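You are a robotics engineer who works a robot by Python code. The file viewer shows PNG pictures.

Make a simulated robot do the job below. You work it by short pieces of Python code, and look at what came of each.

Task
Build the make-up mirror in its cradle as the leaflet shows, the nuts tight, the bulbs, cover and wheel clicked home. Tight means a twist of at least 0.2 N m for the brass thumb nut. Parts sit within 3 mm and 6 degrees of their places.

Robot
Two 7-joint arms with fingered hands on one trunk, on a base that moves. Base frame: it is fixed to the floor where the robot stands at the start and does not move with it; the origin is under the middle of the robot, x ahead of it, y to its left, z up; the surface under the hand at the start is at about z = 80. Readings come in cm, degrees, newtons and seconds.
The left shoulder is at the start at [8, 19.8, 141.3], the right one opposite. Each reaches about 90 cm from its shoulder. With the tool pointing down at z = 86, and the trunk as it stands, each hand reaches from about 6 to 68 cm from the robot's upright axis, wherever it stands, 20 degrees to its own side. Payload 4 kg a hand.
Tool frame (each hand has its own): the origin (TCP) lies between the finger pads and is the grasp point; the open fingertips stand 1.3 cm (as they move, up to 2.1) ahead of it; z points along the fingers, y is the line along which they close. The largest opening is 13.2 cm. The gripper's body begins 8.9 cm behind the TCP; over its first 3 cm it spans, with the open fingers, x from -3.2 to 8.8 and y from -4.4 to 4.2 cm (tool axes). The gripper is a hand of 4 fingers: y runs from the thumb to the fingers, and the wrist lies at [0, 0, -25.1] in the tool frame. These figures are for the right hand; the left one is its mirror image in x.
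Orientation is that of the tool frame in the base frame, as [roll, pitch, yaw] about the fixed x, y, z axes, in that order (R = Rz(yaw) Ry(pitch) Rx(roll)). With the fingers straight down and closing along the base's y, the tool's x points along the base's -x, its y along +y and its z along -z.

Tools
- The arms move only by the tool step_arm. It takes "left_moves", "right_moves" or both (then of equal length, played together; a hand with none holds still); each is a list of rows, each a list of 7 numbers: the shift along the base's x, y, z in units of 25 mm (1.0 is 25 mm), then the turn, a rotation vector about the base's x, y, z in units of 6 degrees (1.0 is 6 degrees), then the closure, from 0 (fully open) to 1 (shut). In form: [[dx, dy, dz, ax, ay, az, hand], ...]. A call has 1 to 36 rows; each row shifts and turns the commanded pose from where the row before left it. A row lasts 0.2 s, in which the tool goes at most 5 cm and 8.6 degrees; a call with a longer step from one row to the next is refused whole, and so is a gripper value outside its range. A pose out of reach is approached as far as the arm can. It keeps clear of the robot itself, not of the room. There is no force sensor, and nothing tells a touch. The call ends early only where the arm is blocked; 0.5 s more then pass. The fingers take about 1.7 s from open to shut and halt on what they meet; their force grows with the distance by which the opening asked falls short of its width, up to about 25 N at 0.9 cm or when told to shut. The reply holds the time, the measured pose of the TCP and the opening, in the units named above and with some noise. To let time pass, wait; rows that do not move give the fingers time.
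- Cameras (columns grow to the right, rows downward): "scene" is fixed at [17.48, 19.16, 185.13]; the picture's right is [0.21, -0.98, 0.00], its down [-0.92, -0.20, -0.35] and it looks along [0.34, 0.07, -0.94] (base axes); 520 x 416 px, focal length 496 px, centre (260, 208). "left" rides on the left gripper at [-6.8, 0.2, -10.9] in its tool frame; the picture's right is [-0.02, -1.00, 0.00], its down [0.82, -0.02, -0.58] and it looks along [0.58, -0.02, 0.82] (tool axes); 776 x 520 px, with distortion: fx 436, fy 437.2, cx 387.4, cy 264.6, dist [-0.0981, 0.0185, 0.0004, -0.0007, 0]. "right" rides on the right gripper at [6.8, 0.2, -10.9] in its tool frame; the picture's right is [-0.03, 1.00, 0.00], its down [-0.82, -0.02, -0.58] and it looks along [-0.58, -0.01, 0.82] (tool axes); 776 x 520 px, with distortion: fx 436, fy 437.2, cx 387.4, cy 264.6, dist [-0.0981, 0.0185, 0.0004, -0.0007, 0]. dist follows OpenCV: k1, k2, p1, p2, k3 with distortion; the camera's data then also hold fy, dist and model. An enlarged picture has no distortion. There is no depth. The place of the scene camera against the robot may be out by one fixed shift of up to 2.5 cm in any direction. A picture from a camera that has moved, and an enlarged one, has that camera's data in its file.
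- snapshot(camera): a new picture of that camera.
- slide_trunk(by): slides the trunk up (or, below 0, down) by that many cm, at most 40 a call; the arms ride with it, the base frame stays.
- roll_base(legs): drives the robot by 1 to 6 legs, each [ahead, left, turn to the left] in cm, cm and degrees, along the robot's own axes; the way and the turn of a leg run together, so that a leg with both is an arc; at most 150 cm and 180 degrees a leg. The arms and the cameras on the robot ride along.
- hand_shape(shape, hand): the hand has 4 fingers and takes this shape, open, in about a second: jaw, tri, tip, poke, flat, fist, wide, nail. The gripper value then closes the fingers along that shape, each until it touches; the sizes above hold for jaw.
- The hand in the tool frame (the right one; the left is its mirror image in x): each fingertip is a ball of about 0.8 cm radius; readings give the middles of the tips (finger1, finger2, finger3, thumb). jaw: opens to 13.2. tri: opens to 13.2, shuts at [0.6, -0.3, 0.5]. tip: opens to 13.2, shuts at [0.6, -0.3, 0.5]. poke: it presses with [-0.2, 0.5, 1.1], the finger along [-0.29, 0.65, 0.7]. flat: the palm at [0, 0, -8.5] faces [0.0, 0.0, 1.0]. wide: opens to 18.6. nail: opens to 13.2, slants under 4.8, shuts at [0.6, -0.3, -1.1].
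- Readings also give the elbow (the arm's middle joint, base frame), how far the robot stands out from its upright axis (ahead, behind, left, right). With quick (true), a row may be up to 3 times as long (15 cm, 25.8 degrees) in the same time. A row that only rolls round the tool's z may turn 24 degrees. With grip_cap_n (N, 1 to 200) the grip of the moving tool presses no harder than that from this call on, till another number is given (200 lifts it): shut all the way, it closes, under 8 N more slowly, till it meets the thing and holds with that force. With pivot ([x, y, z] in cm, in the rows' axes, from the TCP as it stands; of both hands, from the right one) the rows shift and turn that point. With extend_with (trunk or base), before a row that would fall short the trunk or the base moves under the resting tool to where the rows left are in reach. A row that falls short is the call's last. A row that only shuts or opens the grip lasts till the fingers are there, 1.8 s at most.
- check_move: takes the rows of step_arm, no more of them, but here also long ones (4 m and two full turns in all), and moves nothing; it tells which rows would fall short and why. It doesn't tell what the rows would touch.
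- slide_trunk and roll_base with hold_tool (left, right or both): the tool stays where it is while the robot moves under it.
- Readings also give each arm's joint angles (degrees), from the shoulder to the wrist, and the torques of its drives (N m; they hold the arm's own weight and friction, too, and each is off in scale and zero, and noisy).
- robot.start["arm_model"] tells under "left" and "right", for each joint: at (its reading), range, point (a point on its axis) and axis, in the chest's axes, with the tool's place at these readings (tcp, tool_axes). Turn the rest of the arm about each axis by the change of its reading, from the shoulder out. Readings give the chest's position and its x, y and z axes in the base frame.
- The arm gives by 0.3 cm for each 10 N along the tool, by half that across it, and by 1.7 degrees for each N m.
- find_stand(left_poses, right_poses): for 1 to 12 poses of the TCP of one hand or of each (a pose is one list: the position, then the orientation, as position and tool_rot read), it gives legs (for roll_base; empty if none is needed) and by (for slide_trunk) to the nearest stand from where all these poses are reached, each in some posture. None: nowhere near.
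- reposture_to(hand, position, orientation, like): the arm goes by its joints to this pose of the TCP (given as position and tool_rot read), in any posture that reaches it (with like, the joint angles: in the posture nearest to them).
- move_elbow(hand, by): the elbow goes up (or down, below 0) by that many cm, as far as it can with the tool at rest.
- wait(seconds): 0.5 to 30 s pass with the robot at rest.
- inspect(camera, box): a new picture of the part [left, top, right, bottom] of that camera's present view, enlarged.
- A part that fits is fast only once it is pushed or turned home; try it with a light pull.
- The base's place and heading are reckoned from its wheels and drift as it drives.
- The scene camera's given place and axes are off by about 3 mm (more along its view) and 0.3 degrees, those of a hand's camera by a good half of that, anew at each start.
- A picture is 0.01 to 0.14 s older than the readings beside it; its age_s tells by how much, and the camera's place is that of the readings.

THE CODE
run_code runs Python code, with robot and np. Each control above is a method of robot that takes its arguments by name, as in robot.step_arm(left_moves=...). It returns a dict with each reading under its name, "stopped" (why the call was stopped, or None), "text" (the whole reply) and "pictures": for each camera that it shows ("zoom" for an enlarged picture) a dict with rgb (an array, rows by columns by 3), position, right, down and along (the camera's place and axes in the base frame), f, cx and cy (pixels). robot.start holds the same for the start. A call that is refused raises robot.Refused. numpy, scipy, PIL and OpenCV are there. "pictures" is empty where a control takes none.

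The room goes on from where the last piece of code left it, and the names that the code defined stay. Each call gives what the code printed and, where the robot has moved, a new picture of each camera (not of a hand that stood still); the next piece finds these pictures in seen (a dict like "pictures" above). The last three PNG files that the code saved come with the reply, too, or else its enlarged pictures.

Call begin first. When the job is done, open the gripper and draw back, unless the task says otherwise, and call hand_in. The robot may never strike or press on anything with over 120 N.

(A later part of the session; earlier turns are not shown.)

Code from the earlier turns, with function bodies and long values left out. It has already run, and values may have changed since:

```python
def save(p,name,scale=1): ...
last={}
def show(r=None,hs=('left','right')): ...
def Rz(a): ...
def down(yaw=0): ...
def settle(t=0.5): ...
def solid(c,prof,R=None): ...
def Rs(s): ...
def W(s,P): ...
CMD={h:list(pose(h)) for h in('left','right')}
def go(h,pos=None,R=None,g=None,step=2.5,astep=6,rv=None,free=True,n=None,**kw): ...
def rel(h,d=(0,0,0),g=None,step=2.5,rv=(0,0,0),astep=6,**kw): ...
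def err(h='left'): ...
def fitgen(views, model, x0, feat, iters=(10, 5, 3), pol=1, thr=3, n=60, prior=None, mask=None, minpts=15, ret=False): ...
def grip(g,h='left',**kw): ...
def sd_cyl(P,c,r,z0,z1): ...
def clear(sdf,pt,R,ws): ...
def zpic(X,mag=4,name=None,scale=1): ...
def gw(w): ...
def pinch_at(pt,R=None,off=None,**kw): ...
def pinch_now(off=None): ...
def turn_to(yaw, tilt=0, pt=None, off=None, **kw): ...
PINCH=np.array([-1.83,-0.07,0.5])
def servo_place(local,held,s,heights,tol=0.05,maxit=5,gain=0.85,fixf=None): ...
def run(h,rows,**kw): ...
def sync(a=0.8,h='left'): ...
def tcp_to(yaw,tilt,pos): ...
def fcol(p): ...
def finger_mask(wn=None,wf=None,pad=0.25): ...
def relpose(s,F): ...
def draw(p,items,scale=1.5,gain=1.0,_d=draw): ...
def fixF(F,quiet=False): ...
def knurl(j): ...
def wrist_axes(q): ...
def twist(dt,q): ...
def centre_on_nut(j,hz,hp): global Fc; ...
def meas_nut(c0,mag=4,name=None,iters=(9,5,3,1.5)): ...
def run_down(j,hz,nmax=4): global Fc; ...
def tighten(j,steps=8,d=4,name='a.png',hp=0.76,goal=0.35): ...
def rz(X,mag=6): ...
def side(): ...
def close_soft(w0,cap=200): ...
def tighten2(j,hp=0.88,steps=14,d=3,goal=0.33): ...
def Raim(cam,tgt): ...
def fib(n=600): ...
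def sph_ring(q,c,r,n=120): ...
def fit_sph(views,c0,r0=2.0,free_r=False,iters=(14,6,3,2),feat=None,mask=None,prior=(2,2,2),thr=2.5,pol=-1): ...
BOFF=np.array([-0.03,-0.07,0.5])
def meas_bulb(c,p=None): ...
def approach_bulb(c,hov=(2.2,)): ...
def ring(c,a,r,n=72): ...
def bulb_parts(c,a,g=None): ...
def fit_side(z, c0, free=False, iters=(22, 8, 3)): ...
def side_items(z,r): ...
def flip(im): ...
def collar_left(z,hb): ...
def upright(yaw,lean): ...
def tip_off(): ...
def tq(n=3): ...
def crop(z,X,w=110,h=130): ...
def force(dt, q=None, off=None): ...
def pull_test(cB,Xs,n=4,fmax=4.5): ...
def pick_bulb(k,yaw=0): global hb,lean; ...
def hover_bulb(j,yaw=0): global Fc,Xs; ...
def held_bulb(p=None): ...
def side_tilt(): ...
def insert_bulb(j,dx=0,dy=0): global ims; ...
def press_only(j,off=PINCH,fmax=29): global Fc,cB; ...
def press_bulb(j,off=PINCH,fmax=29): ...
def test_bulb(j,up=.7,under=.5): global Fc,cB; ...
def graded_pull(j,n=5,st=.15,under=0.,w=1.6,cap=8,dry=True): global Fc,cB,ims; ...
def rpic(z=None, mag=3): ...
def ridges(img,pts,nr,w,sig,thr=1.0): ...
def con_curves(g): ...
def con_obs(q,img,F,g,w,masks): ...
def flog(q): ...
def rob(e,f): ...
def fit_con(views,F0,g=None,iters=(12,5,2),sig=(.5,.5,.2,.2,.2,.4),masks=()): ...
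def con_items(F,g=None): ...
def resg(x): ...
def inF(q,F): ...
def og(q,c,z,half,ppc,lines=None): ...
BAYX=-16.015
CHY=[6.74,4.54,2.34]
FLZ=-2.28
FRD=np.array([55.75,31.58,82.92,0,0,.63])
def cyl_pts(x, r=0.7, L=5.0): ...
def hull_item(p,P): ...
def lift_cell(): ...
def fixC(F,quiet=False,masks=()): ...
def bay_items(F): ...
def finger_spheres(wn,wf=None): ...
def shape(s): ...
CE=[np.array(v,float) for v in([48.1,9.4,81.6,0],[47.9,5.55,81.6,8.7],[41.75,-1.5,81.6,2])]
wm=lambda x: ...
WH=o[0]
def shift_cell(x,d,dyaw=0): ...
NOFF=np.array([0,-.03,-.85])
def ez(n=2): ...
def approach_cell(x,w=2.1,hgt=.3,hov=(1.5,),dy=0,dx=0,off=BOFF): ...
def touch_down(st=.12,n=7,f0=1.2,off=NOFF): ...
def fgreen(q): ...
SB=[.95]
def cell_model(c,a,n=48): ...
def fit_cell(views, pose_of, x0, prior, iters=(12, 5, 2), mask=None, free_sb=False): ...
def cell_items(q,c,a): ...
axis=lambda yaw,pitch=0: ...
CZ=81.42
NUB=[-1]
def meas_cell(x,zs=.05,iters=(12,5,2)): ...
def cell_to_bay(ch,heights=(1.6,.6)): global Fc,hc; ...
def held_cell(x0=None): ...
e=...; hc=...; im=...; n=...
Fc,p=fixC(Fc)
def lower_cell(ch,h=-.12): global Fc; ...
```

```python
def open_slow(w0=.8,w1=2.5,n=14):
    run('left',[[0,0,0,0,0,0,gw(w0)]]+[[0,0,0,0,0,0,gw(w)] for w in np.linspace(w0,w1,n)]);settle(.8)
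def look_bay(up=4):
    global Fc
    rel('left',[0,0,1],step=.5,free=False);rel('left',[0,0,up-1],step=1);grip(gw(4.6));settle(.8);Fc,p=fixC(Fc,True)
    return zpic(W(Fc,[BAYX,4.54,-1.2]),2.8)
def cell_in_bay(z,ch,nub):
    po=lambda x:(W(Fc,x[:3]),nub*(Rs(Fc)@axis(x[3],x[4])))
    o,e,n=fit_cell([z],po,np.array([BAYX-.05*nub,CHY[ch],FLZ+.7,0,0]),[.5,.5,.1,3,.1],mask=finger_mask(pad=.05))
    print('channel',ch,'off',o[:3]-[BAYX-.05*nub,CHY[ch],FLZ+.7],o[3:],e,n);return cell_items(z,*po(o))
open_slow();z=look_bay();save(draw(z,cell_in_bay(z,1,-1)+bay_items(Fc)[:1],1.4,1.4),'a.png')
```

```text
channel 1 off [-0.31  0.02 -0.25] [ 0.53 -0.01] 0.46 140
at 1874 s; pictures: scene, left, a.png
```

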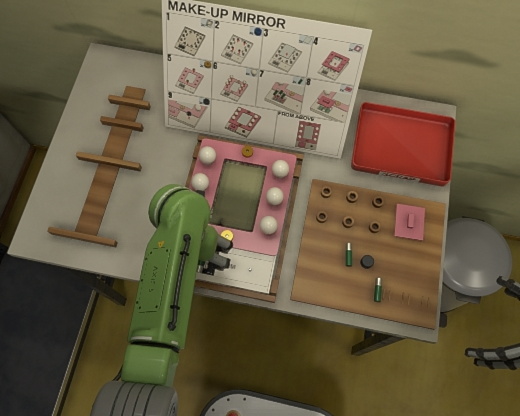

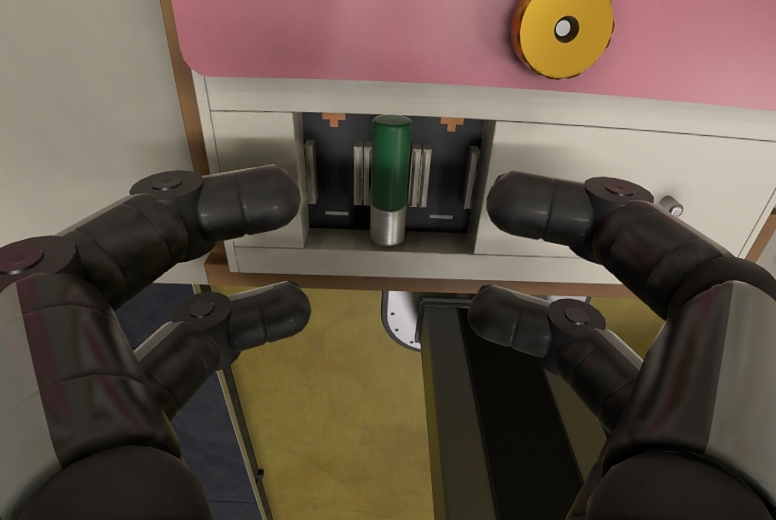

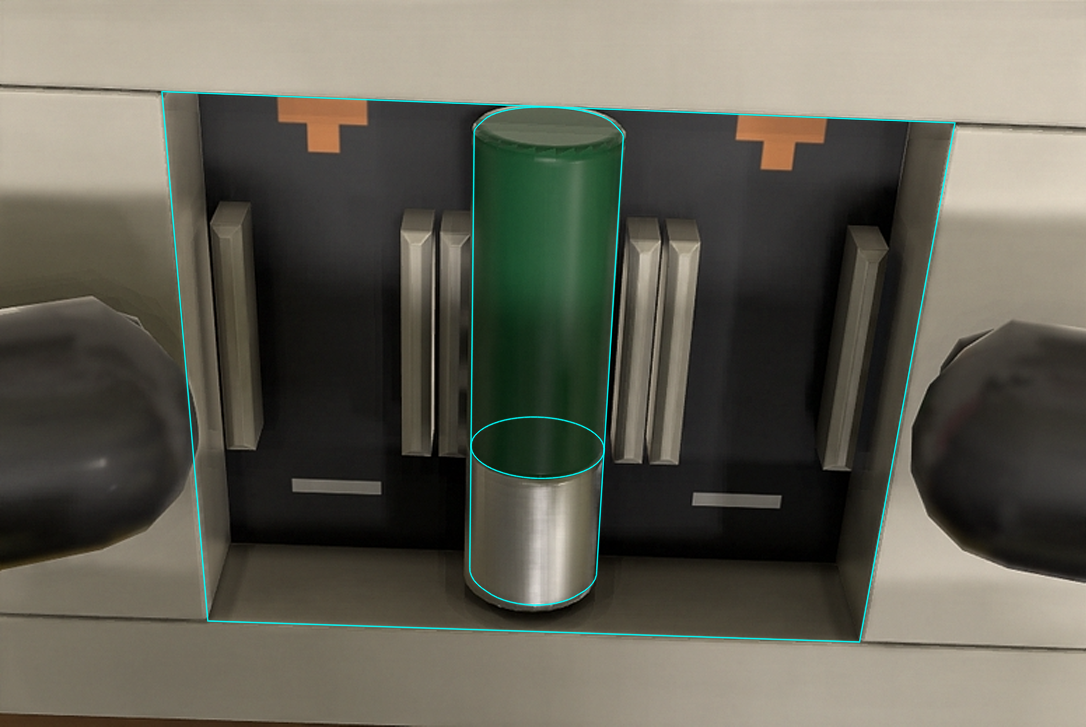

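```python
print(fit_cell([z],lambda x:(W(Fc,x[:3]),-(Rs(Fc)@axis(x[3],x[4]))),np.array([BAYX,CHY[1],FLZ+.7,0,0]),[.5,.5,.001,3,.01]))
BZ=80.72
go('left',[40,30,88]);go('left',[41,14,89]);shape('jaw');tcp_to(8,0,[47.5,4.5,88]);settle(.7)
e1=np.mean([(settle(.5),err()[0])[1] for i in range(3)],0);NUB[0]=1
x=np.r_[CE[1][:2]-e1[:2],CZ-e1[2],8.5];x,e,n,z=meas_cell(x,zs=.03);print(x,e,n,e1);CE[1]=x+np.r_[e1,0]
wm=lambda x:[solid([x[0],x[1],BZ-e1[2]],[(x[2],0),(x[2],x[3]-.1),(x[2]-.1,x[3])])]
zw=zpic(np.r_[WH[:2],81.6],3);o=fitgen([zw],wm,np.r_[WH[:2]-e1[:2],1.35,1.7],fcol,iters=(12,6,3),pol=0,prior=(1,1,.2,.3),ret=True,n=120);print(o);WH=o[0]+np.r_[e1[:2],0,0]
sdw=lambda P:sd_cyl(P,WH[:2],WH[2],BZ,BZ+WH[3])
for dx in(0,-.4,-.7,.7,1.2,2.6):
    print(dx,[round(clear(sdw,CE[1][:3]+Rz(CE[1][3])@[dx,dy,.3]+down(CE[1][3])@(PINCH-BOFF),down(CE[1][3]),[(w,w)]),2) for w,dy in((2.0,0),(1.9,.1),(1.8,.1))])
save(np.hstack([draw(z,cell_items(z,x[:3],axis(x[3])),1.),draw(zw,[hull_item(zw,wm(o[0])[0])],1.)]),'a.png')
```

```text
(array([-16.14,   4.56,  -1.58,   0.9 ,  -0.  ]), 0.46, 119)
[48.13  5.57 81.33  9.33] 0.32 150 [-0.35 -0.06  0.1 ]
(array([47.46,  1.46,  1.37,  1.46]), 0.22, 120)
0 [np.float64(-0.17), np.float64(-0.04), np.float64(-0.01)]
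-0.4 [np.float64(-0.04), np.float64(0.07), np.float64(0.11)]
-0.7 [np.float64(0.09), np.float64(0.2), np.float64(0.23)]
0.7 [np.float64(-0.23), np.float64(-0.09), np.float64(-0.05)]
1.2 [np.float64(-0.12), np.float64(0.0), np.float64(0.04)]
2.6 [np.float64(0.64), np.float64(0.73), np.float64(0.76)]
at 1882 s; pictures: scene, left, a.png
```

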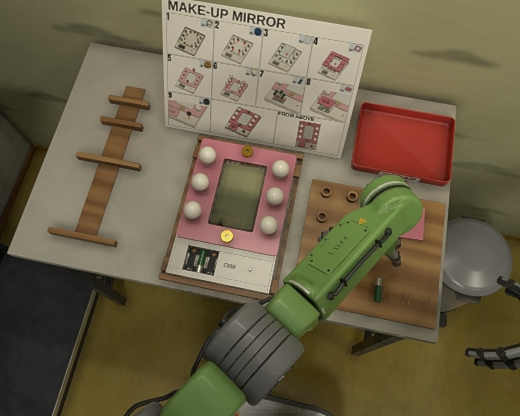

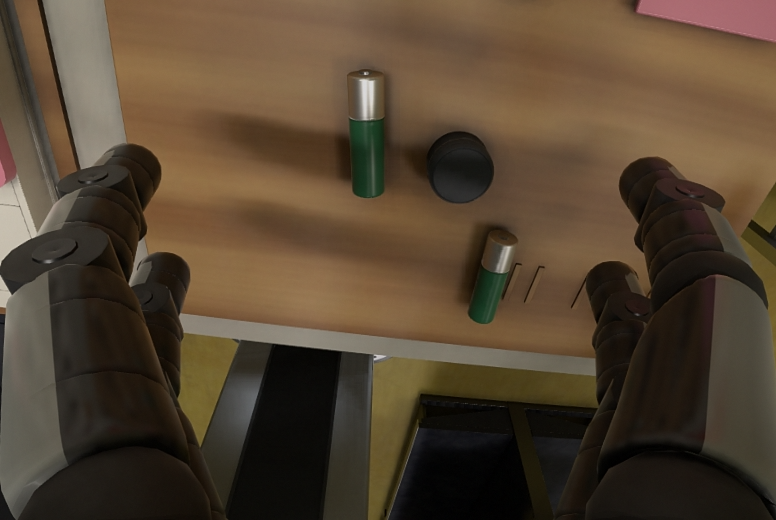

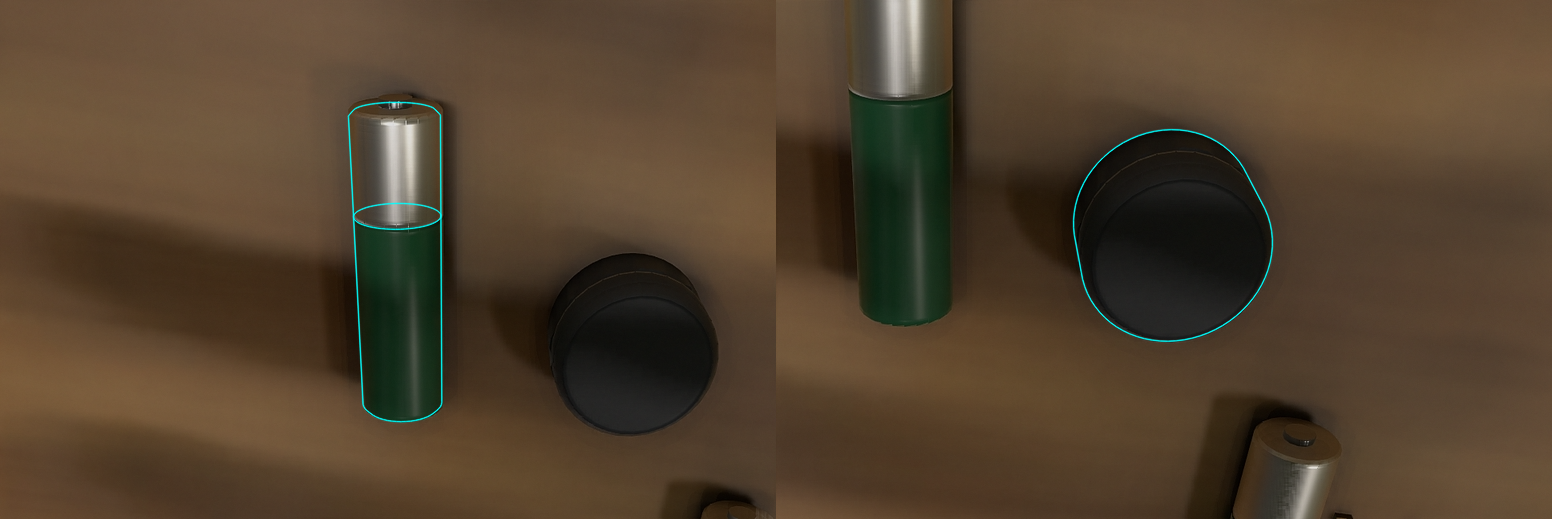

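```python
def approach_cell(x,w=2.1,hgt=.3,hov=(1.5,),dy=0,dx=0,off=BOFF):
    x=np.array(x,float);grip(gw(w));o=lambda x:Rz(x[3])@[dx,dy,0]
    for hv in hov:
        turn_to(x[3],0,x[:3]+o(x)+[0,0,hv],off=off,step=1);settle();x[2]=CZ-ez()
        x,e,n,z=meas_cell(x,zs=.01);print(' hover',x,e,n)
    for it in range(3):
        tg=x[:3]+[0,0,hgt]+o(x);d=tg-pinch_now(off)
        turn_to(x[3],0,pinch_now(off)+d*(1 if it==0 else .8),off=off,step=.4);settle();x[2]=CZ-ez()
        x,e,n,z=meas_cell(x,zs=.01);d=x[:3]+[0,0,hgt]+o(x)-pinch_now(off);print(' at',x,e,n,'resid',d)
        if np.abs(d[:2]).max()<.1 and abs(d[2])<.15: break
    return x,z
x,z=approach_cell(x,w=1.9,hgt=.45,hov=(3,2.1),dx=-.45,dy=.1)
save(flip(rz(x[:3],6)),'b.png')
x,z=shift_cell(x,[-1.,4.5],dyaw=-6);save(draw(z,cell_items(z,x[:3],axis(x[3])),.8),'a.png')
```

```text
hover [47.92  5.52 81.41  9.73] 0.62 144
 hover [47.9   5.44 81.3   9.33] 0.86 143
 at [47.89  5.5  81.27  8.99] 0.46 100 resid [-0.02  0.06 -0.04]
after shift [46.96 10.03 81.38  2.  ] 0.3 99
free [47.05  9.79 81.38  2.35] 0.54 148
at 1906 s; pictures: scene, left, b.png, a.png
```

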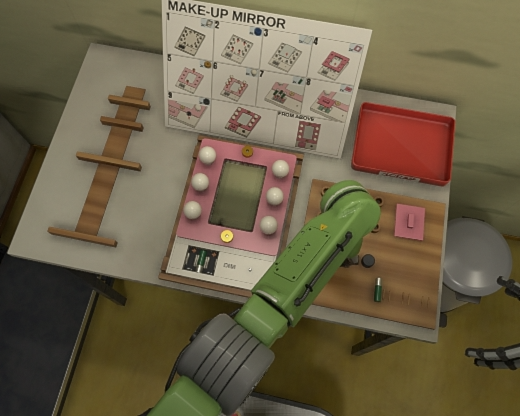

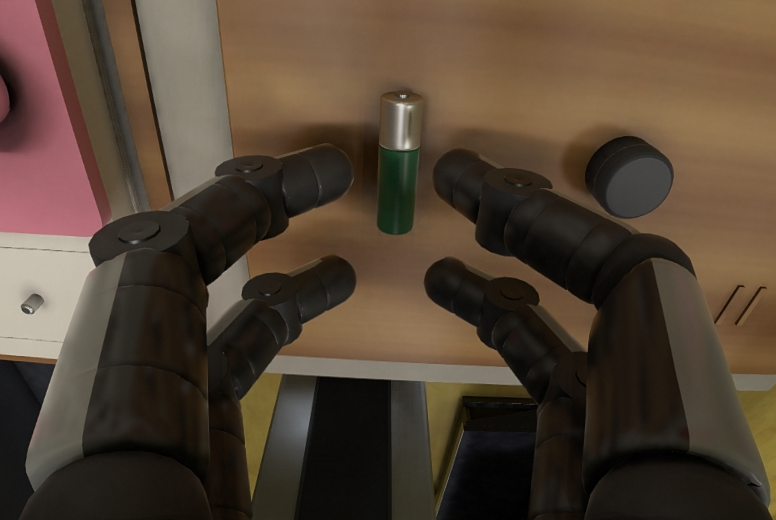

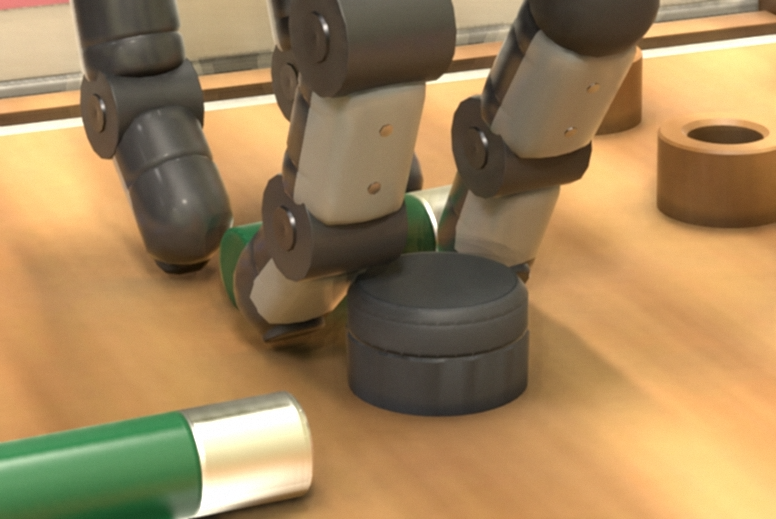

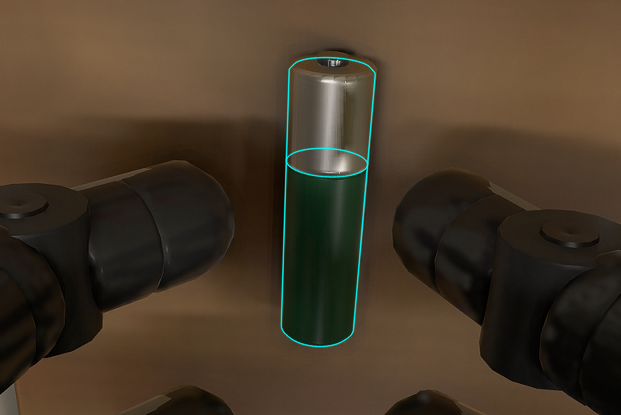

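```python
def cell_model(c,a,n=48):
    return np.vstack([ring(c+a*s,a,r,n)[0] for s,r in((-2.45,.63),(-2.38,.7),(2.48,.7),(2.55,.63))])
def nail_pick(x):
    global hc
    if last['left_shape']!='nail': rel('left',[0,0,3]);shape('nail')
    x,z=approach_cell(x,w=2.4,hgt=.3,hov=(3,1.5),off=NOFF,dx=.05*NUB[0]);assert touch_down(n=8,f0=1.5)
    rel('left',[0,0,.05],free=False);grip(1.0,grip_cap_n=5);settle(1.5);print(last['left_grip_width'],last['left_fingertips'])
    rel('left',[0,0,1.6],step=.8,free=False);settle(.5);hs=[]
    for k in range(2):
        hc,e,n,im=held_cell();hs.append(hc);print('held',hc,e,n,last['left_grip_width']);settle(2.5)
    assert np.abs(hs[0]-hs[1])[:3].max()<.12 and .85<last['left_grip_width']<1.4
    return im
def cell_to_bay(ch,heights=(1.6,.6)):
    global Fc,hc
    p0=pinch_now(NOFF);pinch_at([p0[0],p0[1],84.5],off=NOFF,step=.8);pinch_at([41,p0[1],85],off=NOFF,step=1.5);pinch_at([40,14,87],off=NOFF,step=1.5)
    Ft=FRD.copy();Ft[:3]-=err()[0];loc=[BAYX-.08*NUB[0],CHY[ch]]
    turn_to(FRD[5]+hc[3],0,W(Ft,[*loc,4]),off=hc[:3],step=1.5)
    pinch_at(W(Ft,[*loc,3]),off=hc[:3],step=1);settle(.7);show(hs=('left',))
    Fc,p=fixC(Ft);hc,e,n,im=held_cell(hc);print('held',hc,e,n)
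    Fc,off=servo_place(loc,lambda:hc[:3],Fc,heights,tol=.06,maxit=5,fixf=fixC)
    hc,e,n,im=held_cell(hc);print('held',hc,e,n)
    a=CMD['left'][1]@axis(hc[3],hc[4])*-1;print('cell yaw against the bay',np.degrees(np.arctan2(a[1],a[0]))-Fc[5])
    return im
def lower_cell(ch,h=.05):
    global Fc
    loc=[BAYX-.08*NUB[0],CHY[ch]];t0=tq(2)
    for it in range(5):
        cur=relpose(Fc,np.r_[pinch_now(hc[:3]),0,0,0])[:3];d=np.r_[loc,h]-cur;print(' cell at',cur)
        if np.abs(d[:2]).max()<.06 and d[2]>-.08: break
        d[2]=max(d[2],-.25);d[:2]*=.8
        rel('left',Rs(Fc)@d,step=.2,free=False);f=force(tq(1)-t0,off=NOFF);Fc,p=fixC(Fc,True);print('  f',f)
        if f[2]<-2: break
    z=zpic(W(Fc,[loc[0]+.7,loc[1],-.5]),2.2);return draw(z,bay_items(Fc),1.4,1.5)
im=nail_pick(x);im=cell_to_bay(0);save(im,'b.png',.9);save(lower_cell(0),'a.png')
```

```text
hover [47.06  9.84 81.27  2.48] 0.49 140
 hover [46.83  9.88 81.16  2.32] 0.85 121
 at [46.87  9.86 81.21  2.49] 0.37 82 resid [ 0.05 -0.02  0.05]
  down 0 [ 0.13 -0.13 -0.27] 80.71
  down 1 [ 0.33 -0.11 -1.25] 80.41
  down 2 [ 0.46 -0.55 -3.43] 80.39
1.13 [[-1.82, 1.18, -1.17], [1.73, 1.2, -1.0], [1.79, -1.31, -1.05], [-1.85, -1.46, -1.04]]
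held [-0.03 -0.08 -1.04  0.57 -0.  ] 0.31 91 1.13
held [-0.09 -0.07 -1.1   0.47 -0.  ] 0.37 95 1.1
left [39.64, 38.14, 84.98] [179.8, -0.2, -179.0] w 1.09 q [10.0, -29.0, 92.5, 21.0, 31.5, -101.9, 112.8]
t 1940.4 stopped None
console [39.76 35.43 82.71] [-0.16 -0.09  0.8 ] guess [39.82 35.5  82.65] 0.08 [98 23 28  0]
held [-0.19 -0.07 -1.21  0.58  0.  ] 0.23 74
 h 1.6 resid [0.06 0.03 0.17]
 h 0.6 resid [ 0.02 -0.05  0.02]
held [-0.13 -0.08 -1.16  0.82 -0.  ] 0.32 96
cell yaw against the bay -0.5049092216102347
 cell at [-16.17   6.78   0.53]
  f [-0.07  0.07  0.22]
 cell at [-16.21   6.69   0.26]
  f [-0.06 -0.05  0.32]
 cell at [-16.03   6.8    0.11]
  f [ 0.05 -0.06  0.17]
 cell at [-16.03   6.74   0.08]
  f [-0.09  0.05  0.48]
 cell at [-16.04   6.69   0.1 ]
at 1949 s; pictures: scene, left, b.png, a.png
```

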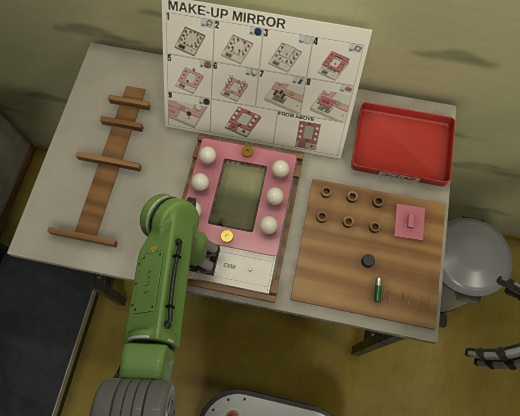

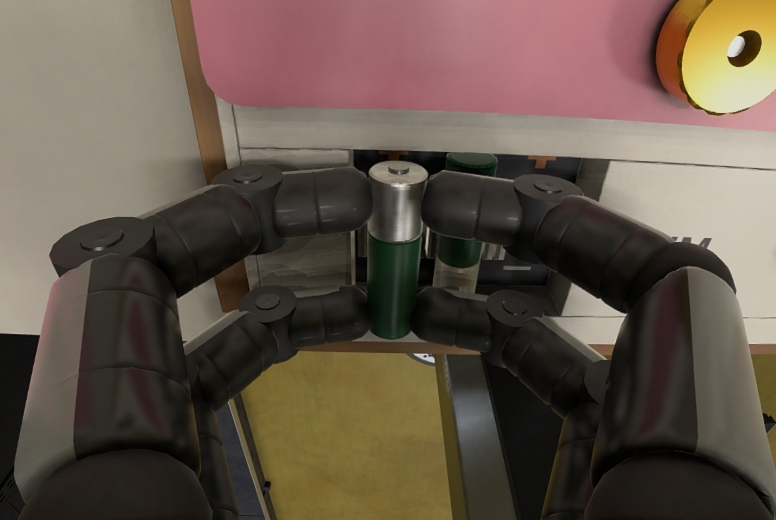

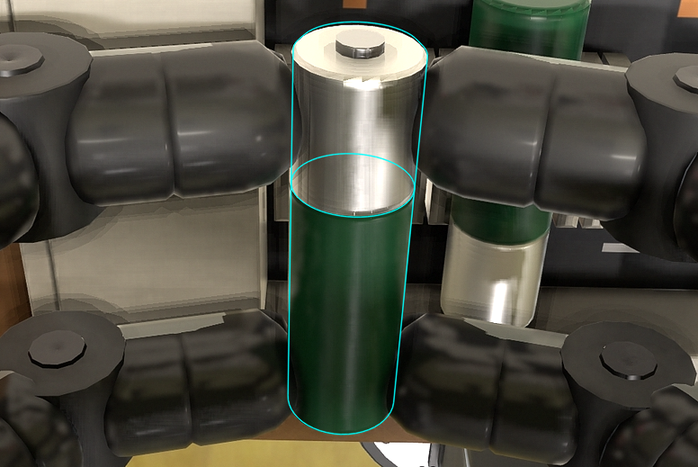

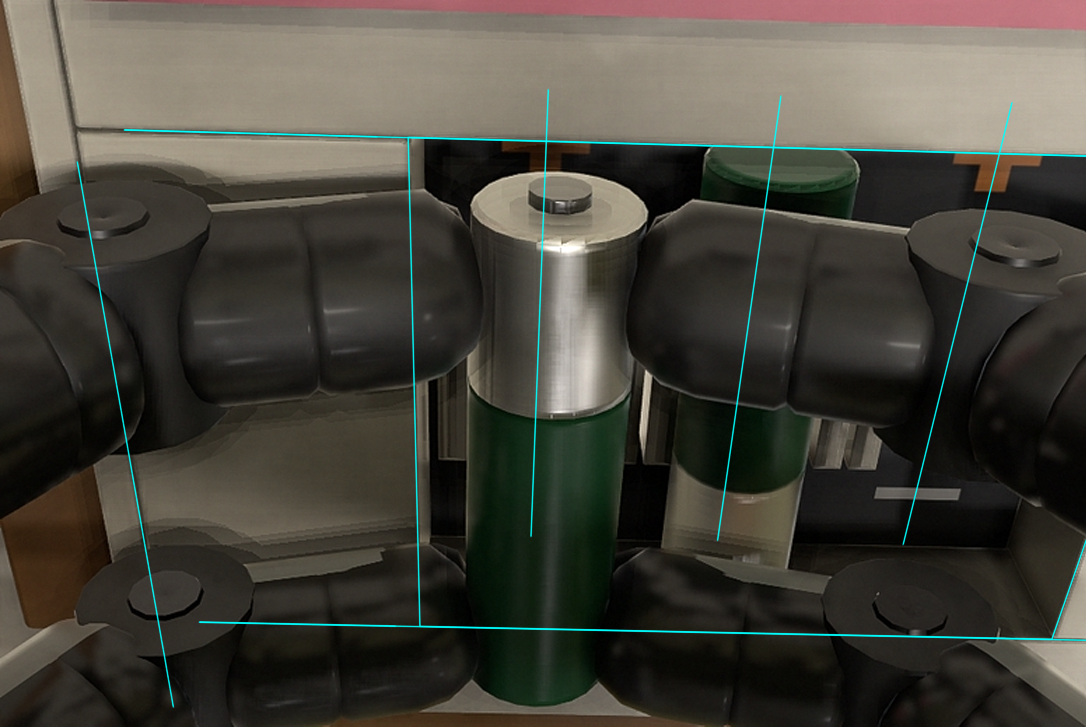

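```python
def cell_in_bay(z,ch,nub):
    po=lambda x:(W(Fc,x[:3]),nub*(Rs(Fc)@axis(x[3],x[4])))
    o,e,n=fit_cell([z],po,np.array([BAYX-.08*nub,CHY[ch],FLZ+.7,0,0]),[.5,.5,.005,3,.02],mask=finger_mask(pad=.05))
    print('channel',ch,'off',o[:3]-[BAYX-.05*nub,CHY[ch],FLZ+.7],o[3:],e,n);return cell_items(z,*po(o))
open_slow();rel('left',[0,0,1],step=.5);rel('left',[0,-2.2,1],step=1);z=look_bay(2.5);save(draw(z,cell_in_bay(z,1,-1)+cell_in_bay(z,0,1)+bay_items(Fc)[:1],1.4,1.4),'a.png')
```

```text
channel 1 off [-0.18  0.02 -0.  ] [0.96 0.  ] 0.5 102
channel 0 off [-0.02  0.   -0.  ] [-0.08 -0.  ] 0.42 102
at 1958 s; pictures: scene, left, a.png
```

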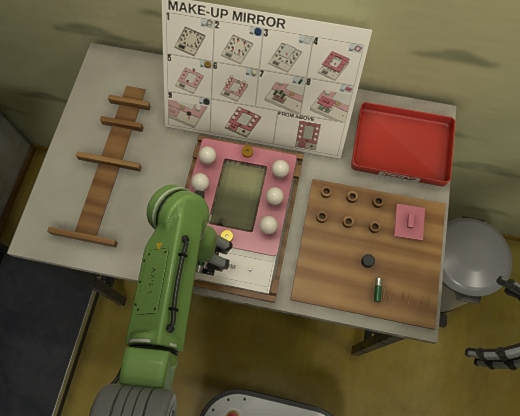

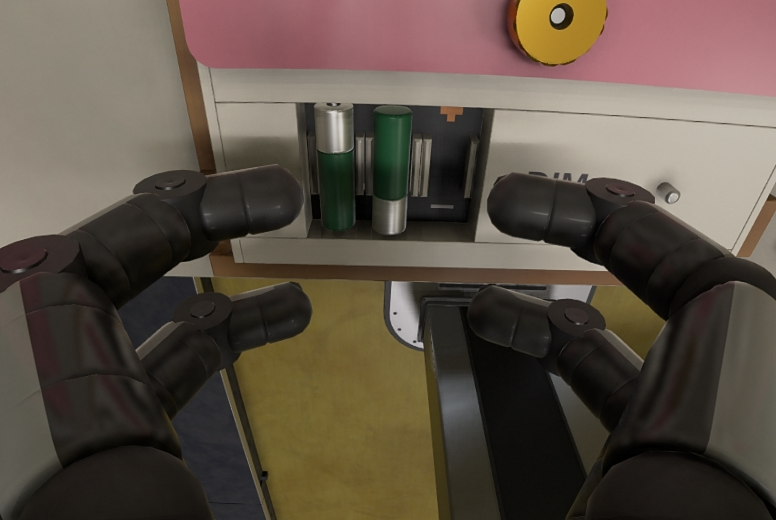

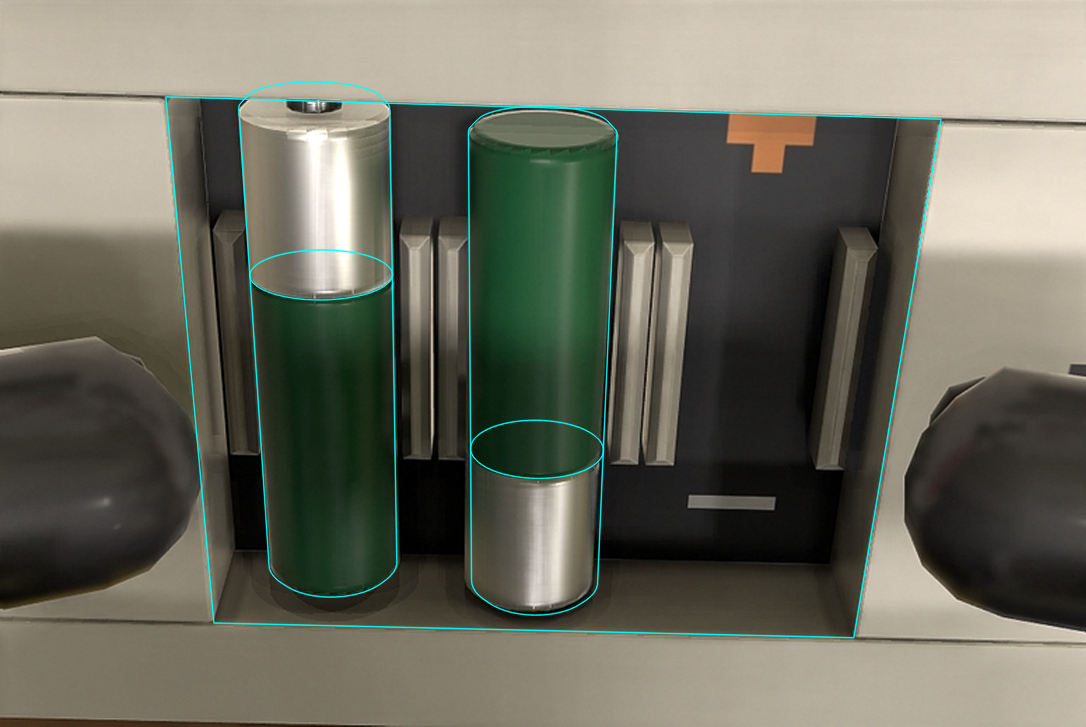

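```python
go('left',[40,30,88]);go('left',[41,14,89]);shape('jaw');grip(gw(2.1));x=np.r_[CE[2][:2],CZ,2.5];turn_to(x[3],0,x[:3]+[0,0,5],off=BOFF);settle()
x,z=approach_cell(x,w=2.0,hgt=.5,hov=(3.5,1.7))
x,z=shift_cell(x,[-.3,8.5],dyaw=0)
im=nail_pick(x);im=cell_to_bay(2);save(im,'b.png',.9);save(lower_cell(2),'a.png')
```

```text
hover [41.55 -1.46 81.19  3.4 ] 0.4 145
 hover [41.62 -1.38 81.33  4.02] 0.46 119
 at [41.73 -1.47 81.41  3.84] 0.31 120 resid [ 0.11 -0.09  0.08]
 at [41.66 -1.53 81.39  3.71] 0.44 114 resid [-0.05 -0.08 -0.  ]
after shift [41.41  7.08 81.41  4.43] 0.36 113
free [41.49  7.06 81.32  4.2 ] 0.48 145
 hover [41.36  7.08 81.44  4.43] 0.66 140
 hover [41.34  7.05 81.36  4.11] 0.52 136
 at [41.27  7.07 81.5   6.35] 0.36 70 resid [-0.07  0.02  0.14]
  down 0 [-0.12 -0.13 -0.02] 80.71
  down 1 [-0.07 -0.19  0.12] 80.72
  down 2 [-0.07 -0.15  0.04] 80.65
  down 3 [-0.33 -0.31 -1.62] 80.58
1.12 [[-1.81, 1.18, -1.12], [1.76, 1.36, -1.08], [1.79, -1.3, -1.13], [-1.86, -1.38, -1.16]]
held [ 0.16 -0.05 -1.    1.75 -0.  ] 0.27 94 1.12
held [ 0.05 -0.07 -1.12  2.08  0.01] 0.34 100 1.11
Traceback (most recent call last):
  File "code161", line 4, in <module>
    im=nail_pick(x);im=cell_to_bay(2);save(im,'b.png',.9);save(lower_cell(2),'a.png')
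  File "code159", line 11, in nail_pick
    assert np.abs(hs[0]-hs[1])[:3].max()<.12 and .85<last['left_grip_width']<1.4
           ^^^^^^^^^^^^^^^^^^^^^^^^^^^^^^^^^^^^^^^^^^^^^^^^^^^^^^^^^^^^^^^^^^^^^
AssertionError
at 2018 s; pictures: scene, left, 3714_zoom.png, 3730_zoom.png, 3732_zoom.png
```

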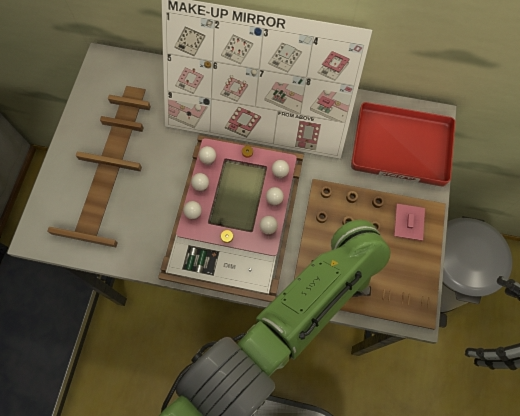

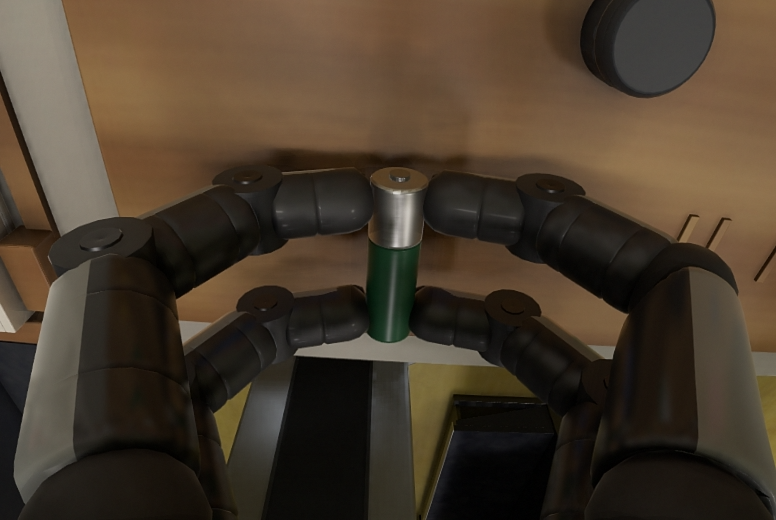

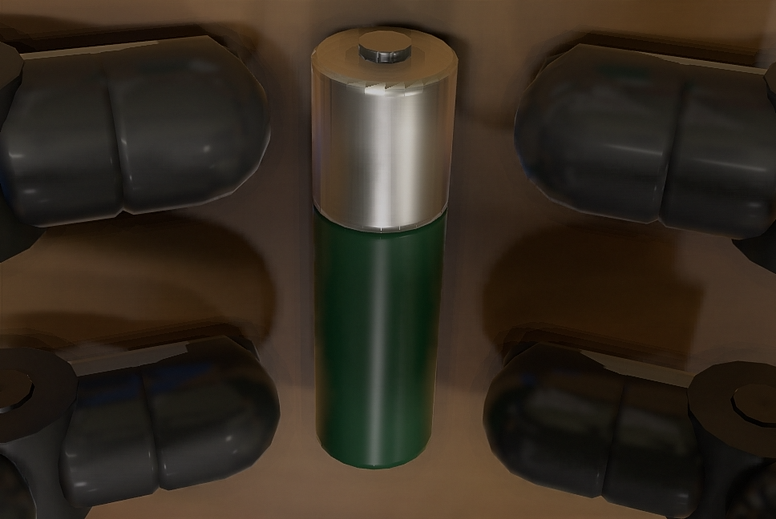

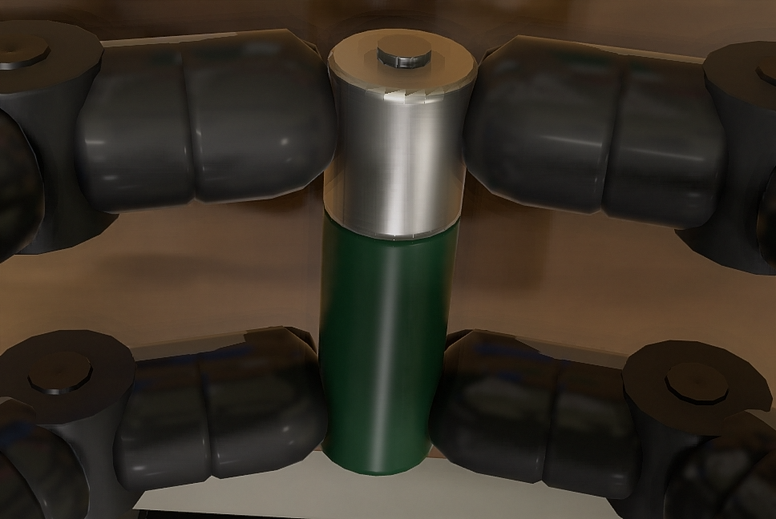

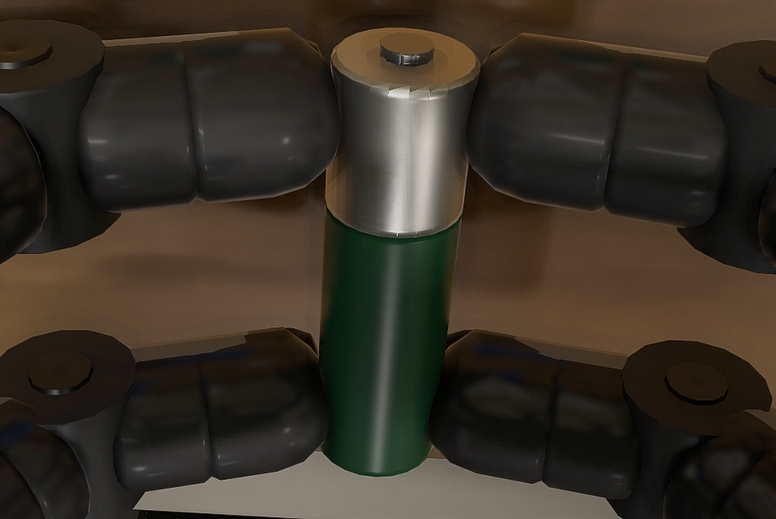

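```python
hc,e,n,im=held_cell();print(hc,e,n,last['left_grip_width'])
im=cell_to_bay(2);save(im,'b.png',.9);save(lower_cell(2),'a.png')
```

```text
[ 0.06 -0.07 -1.12  1.98  0.01] 0.36 95 1.11
left [39.71, 33.84, 84.89] [179.9, 0.1, -177.4] w 1.12 q [3.7, -31.0, 94.0, 21.0, 31.2, -100.9, 120.2]
t 2025.6 stopped None
console [39.79 35.4  82.76] [-0.03  0.14  0.72] guess [39.8  35.46 82.8 ] 0.06 [152  21  38  37]
held [ 0.04 -0.05 -1.14  2.04  0.  ] 0.26 81
 h 1.6 resid [-0.08  0.12  0.06]
 h 0.6 resid [-0.   -0.01  0.22]
 h 0.6 resid [0.03 0.03 0.01]
held [ 0.03 -0.06 -1.15  2.15  0.01] 0.3 92
cell yaw against the bay -0.25685485502162536
 cell at [-16.12   2.31   0.6 ]
  f [-0.03  0.1  -0.1 ]
 cell at [-16.09   2.4    0.3 ]
  f [-0.02  0.06 -0.17]
 cell at [-16.11   2.27   0.07]
  f [-0.04  0.06  0.04]
 cell at [-16.15   2.39   0.02]
at 2035 s; pictures: scene, left, b.png, a.png
```

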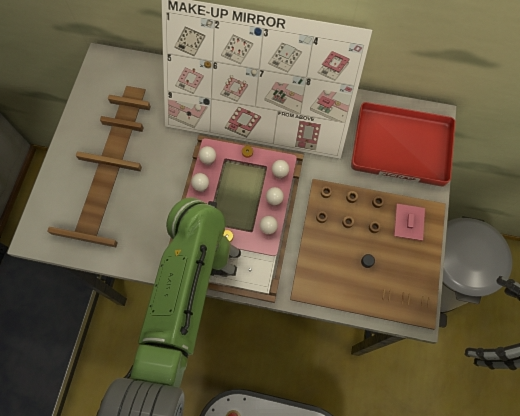

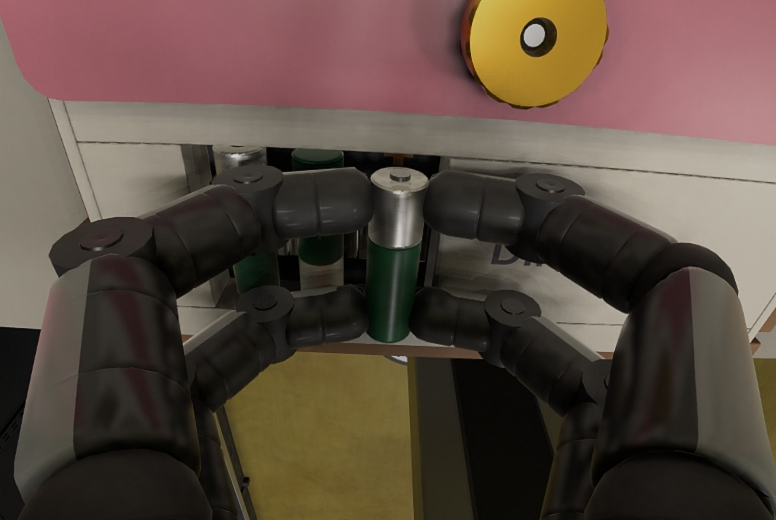

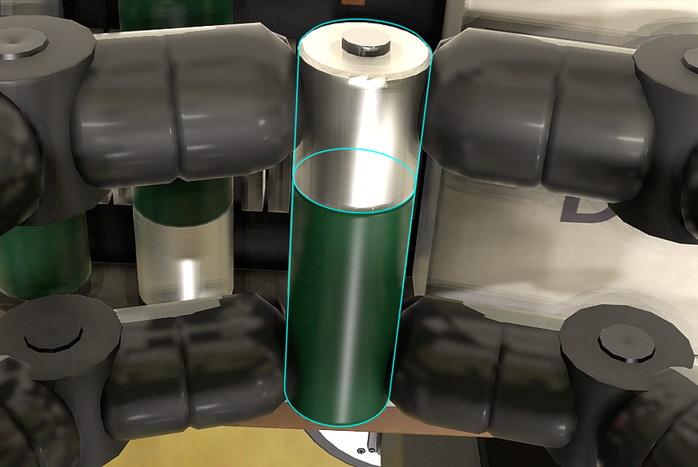

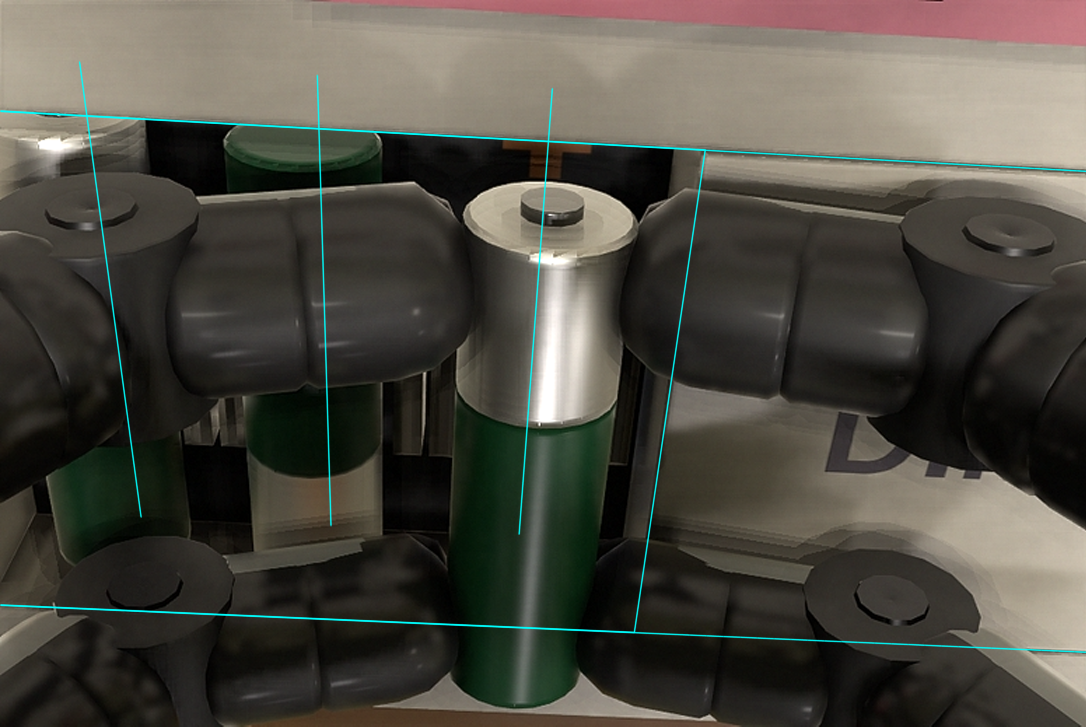

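```python
rel('left',[.1,-.02,0],free=False);settle();Fc,p=fixC(Fc,True);print(relpose(Fc,np.r_[pinch_now(hc[:3]),0,0,0])[:3])
open_slow();rel('left',[0,0,1.5],step=.5);rel('left',[0,2.2,1],step=1);z=look_bay(2.);save(draw(z,cell_in_bay(z,1,-1)+cell_in_bay(z,0,1)+cell_in_bay(z,2,1)+bay_items(Fc)[:1],1.3,1.4),'a.png')
go('left',[41,33,92]);shape('jaw');tcp_to(-180,0,[41,34,93]);go('left',[43,35.5,92]);settle(.8);Fc,p=fixC(Fc);z=zpic(W(Fc,[BAYX,4.54,-1.2]),3.2)
save(draw(z,cell_in_bay(z,1,-1)+cell_in_bay(z,0,1)+cell_in_bay(z,2,1)+bay_items(Fc)[:1],1.3,1.4),'b.png')
```

```text
[-16.07   2.34   0.06]
channel 1 off [-0.18  0.05 -0.  ] [0.37 0.  ] 0.42 77
channel 0 off [-0.01  0.01 -0.  ] [-0.18 -0.  ] 0.31 85
channel 2 off [-0.03  0.03 -0.  ] [-0.42 -0.  ] 0.51 106
console [39.72 35.45 82.9 ] [-0.04 -0.15  0.91] guess [39.59 35.53 82.88] 0.15 [152  76  72  72]
channel 1 off [-0.2   0.04 -0.  ] [-0.27  0.  ] 0.17 85
channel 0 off [-0.03  0.02 -0.  ] [0.18 0.  ] 0.27 95
channel 2 off [-0.05  0.06 -0.  ] [ 1.34 -0.  ] 0.51 92
at 2054 s; pictures: scene, left, a.png, b.png
```

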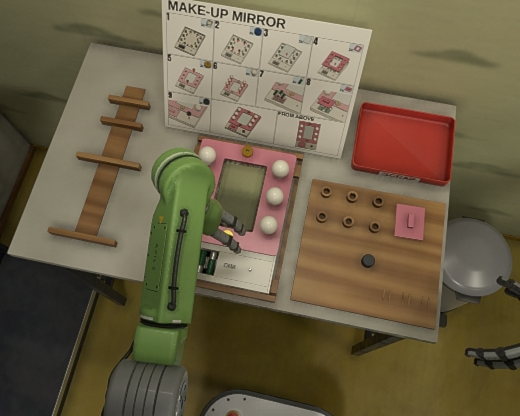

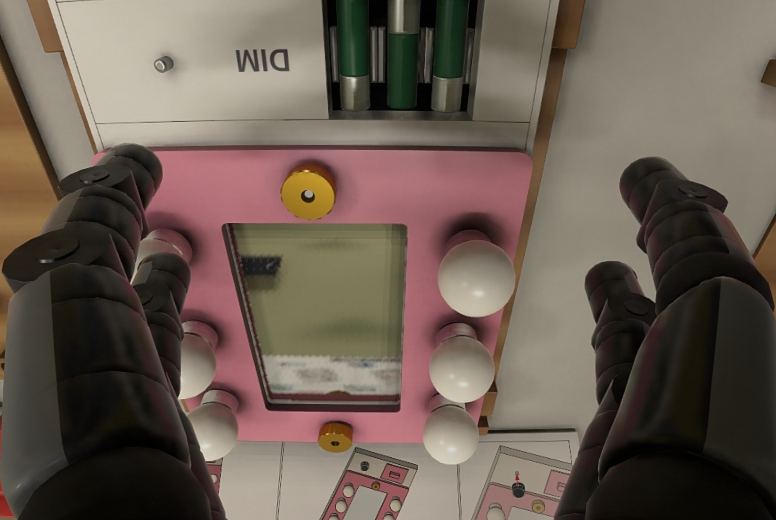

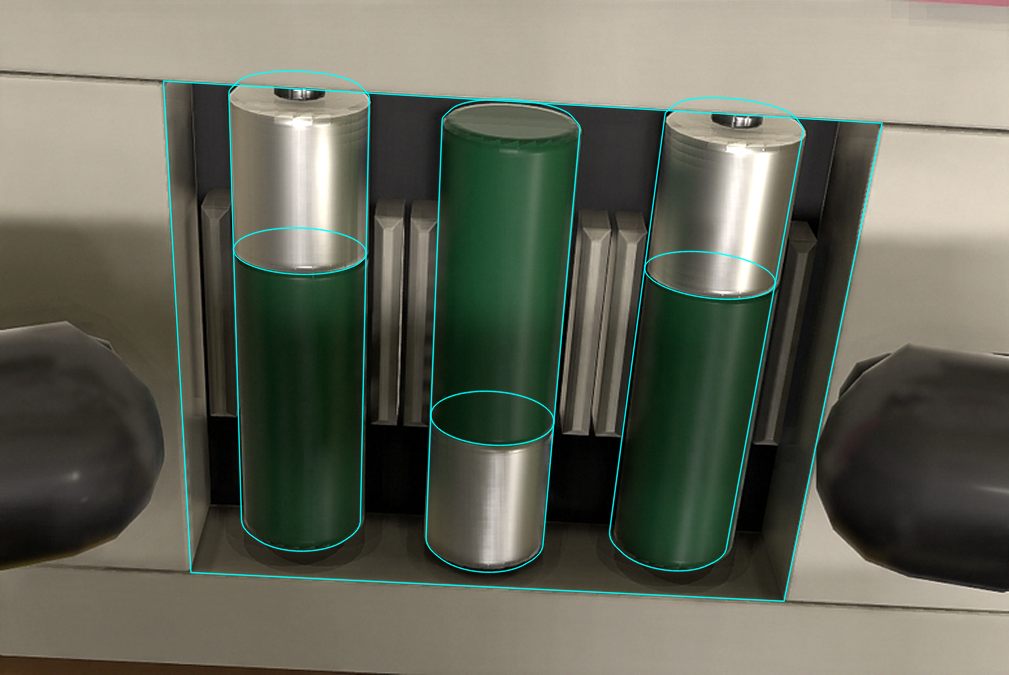

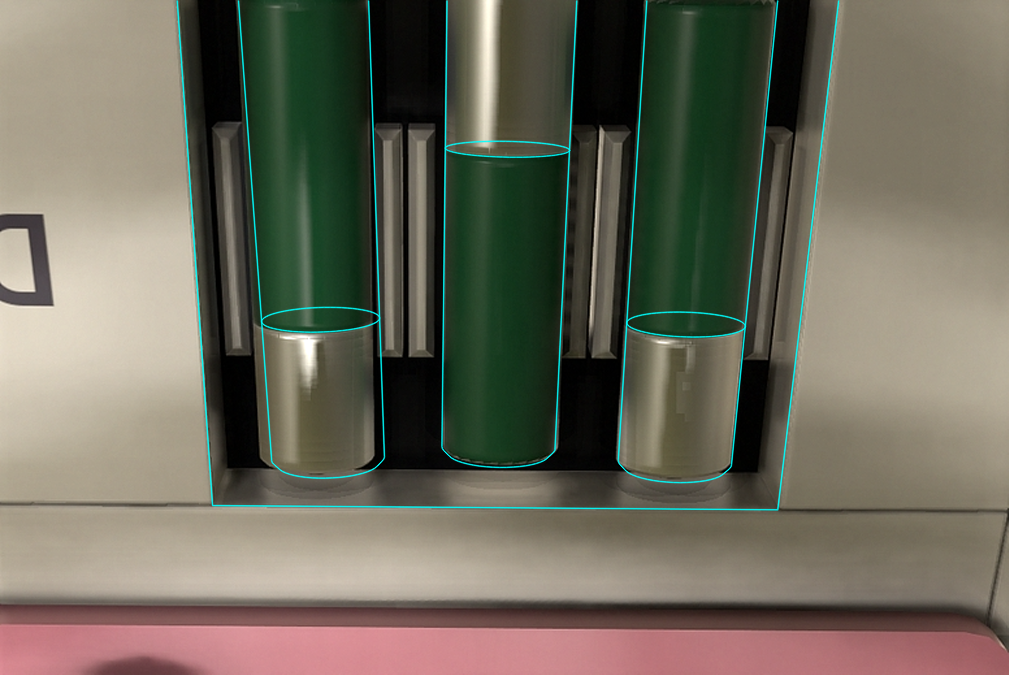

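```python
grip(gw(.1),grip_cap_n=200);go('left',None,down(-180+FRD[5]));settle()
pinch_at(W(Fc,[BAYX-.15,CHY[1],3]),off=BOFF);settle();Fc,p=fixC(Fc)
Fc,off=servo_place([BAYX-.15,CHY[1]],lambda:BOFF,Fc,(1.2,.4),tol=.08,maxit=3,fixf=fixC)
touch_down(st=.12,n=8,f0=2.,off=BOFF);Fc,p=fixC(Fc,True);print('tips at',relpose(Fc,np.r_[pinch_now(BOFF),0,0,0])[:3])
t0=tq(1);rel('left',[.25,0,0],step=.1,free=False);print(force(tq(1)-t0,off=BOFF));Fc,p=fixC(Fc,True);print('tips at',relpose(Fc,np.r_[pinch_now(BOFF),0,0,0])[:3])
rel('left',[0,0,1],step=.3,free=False);rel('left',[0,0,3.5],step=1,free=False);grip(gw(7));settle();sync();Fc,p=fixC(Fc);z=zpic(W(Fc,[BAYX,4.54,-1.2]),2.8)
save(draw(z,cell_in_bay(z,1,-1)+cell_in_bay(z,0,1)+cell_in_bay(z,2,1)+bay_items(Fc)[:1],1.3,1.4),'b.png')
```

```text
console [39.54 35.5  82.88] [-0.07 -0.18  1.04] guess [39.54 35.46 82.79] 0.17 [ 24 143  66  35]
 h 1.2 resid [0.14 0.05 0.13]
 h 0.4 resid [ 0.02 -0.02 -0.12]
  down 0 [ 0.57  0.15 -0.65] 83.84
  down 1 [ 0.03 -0.04  0.23] 83.74
  down 2 [ 0.02 -0.08 -0.11] 83.44
  down 3 [-0.16 -0.13  0.06] 83.39
  down 4 [-0.07 -0.05  0.04] 83.22
  down 5 [-0.73 -0.65 -1.66] 83.28
  down 6 [ 0.25 -0.72 -3.19] 83.25
tips at [-16.13   4.61  -0.27]
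[ 0.38  0.56 -0.65]
tips at [-16.02   4.55  -0.28]
console [39.74 35.39 82.9 ] [-0.11 -0.09  0.9 ] guess [39.72 35.42 82.88] 0.16 [ 32 152  40  63]
channel 1 off [-0.07 -0.06 -0.  ] [-0.51  0.  ] 0.31 104
channel 0 off [-0.04 -0.04 -0.  ] [-0.99 -0.  ] 0.61 94
channel 2 off [-0.06  0.02 -0.  ] [ 0.42 -0.  ] 0.45 79
at 2079 s; pictures: scene, left, b.png
```

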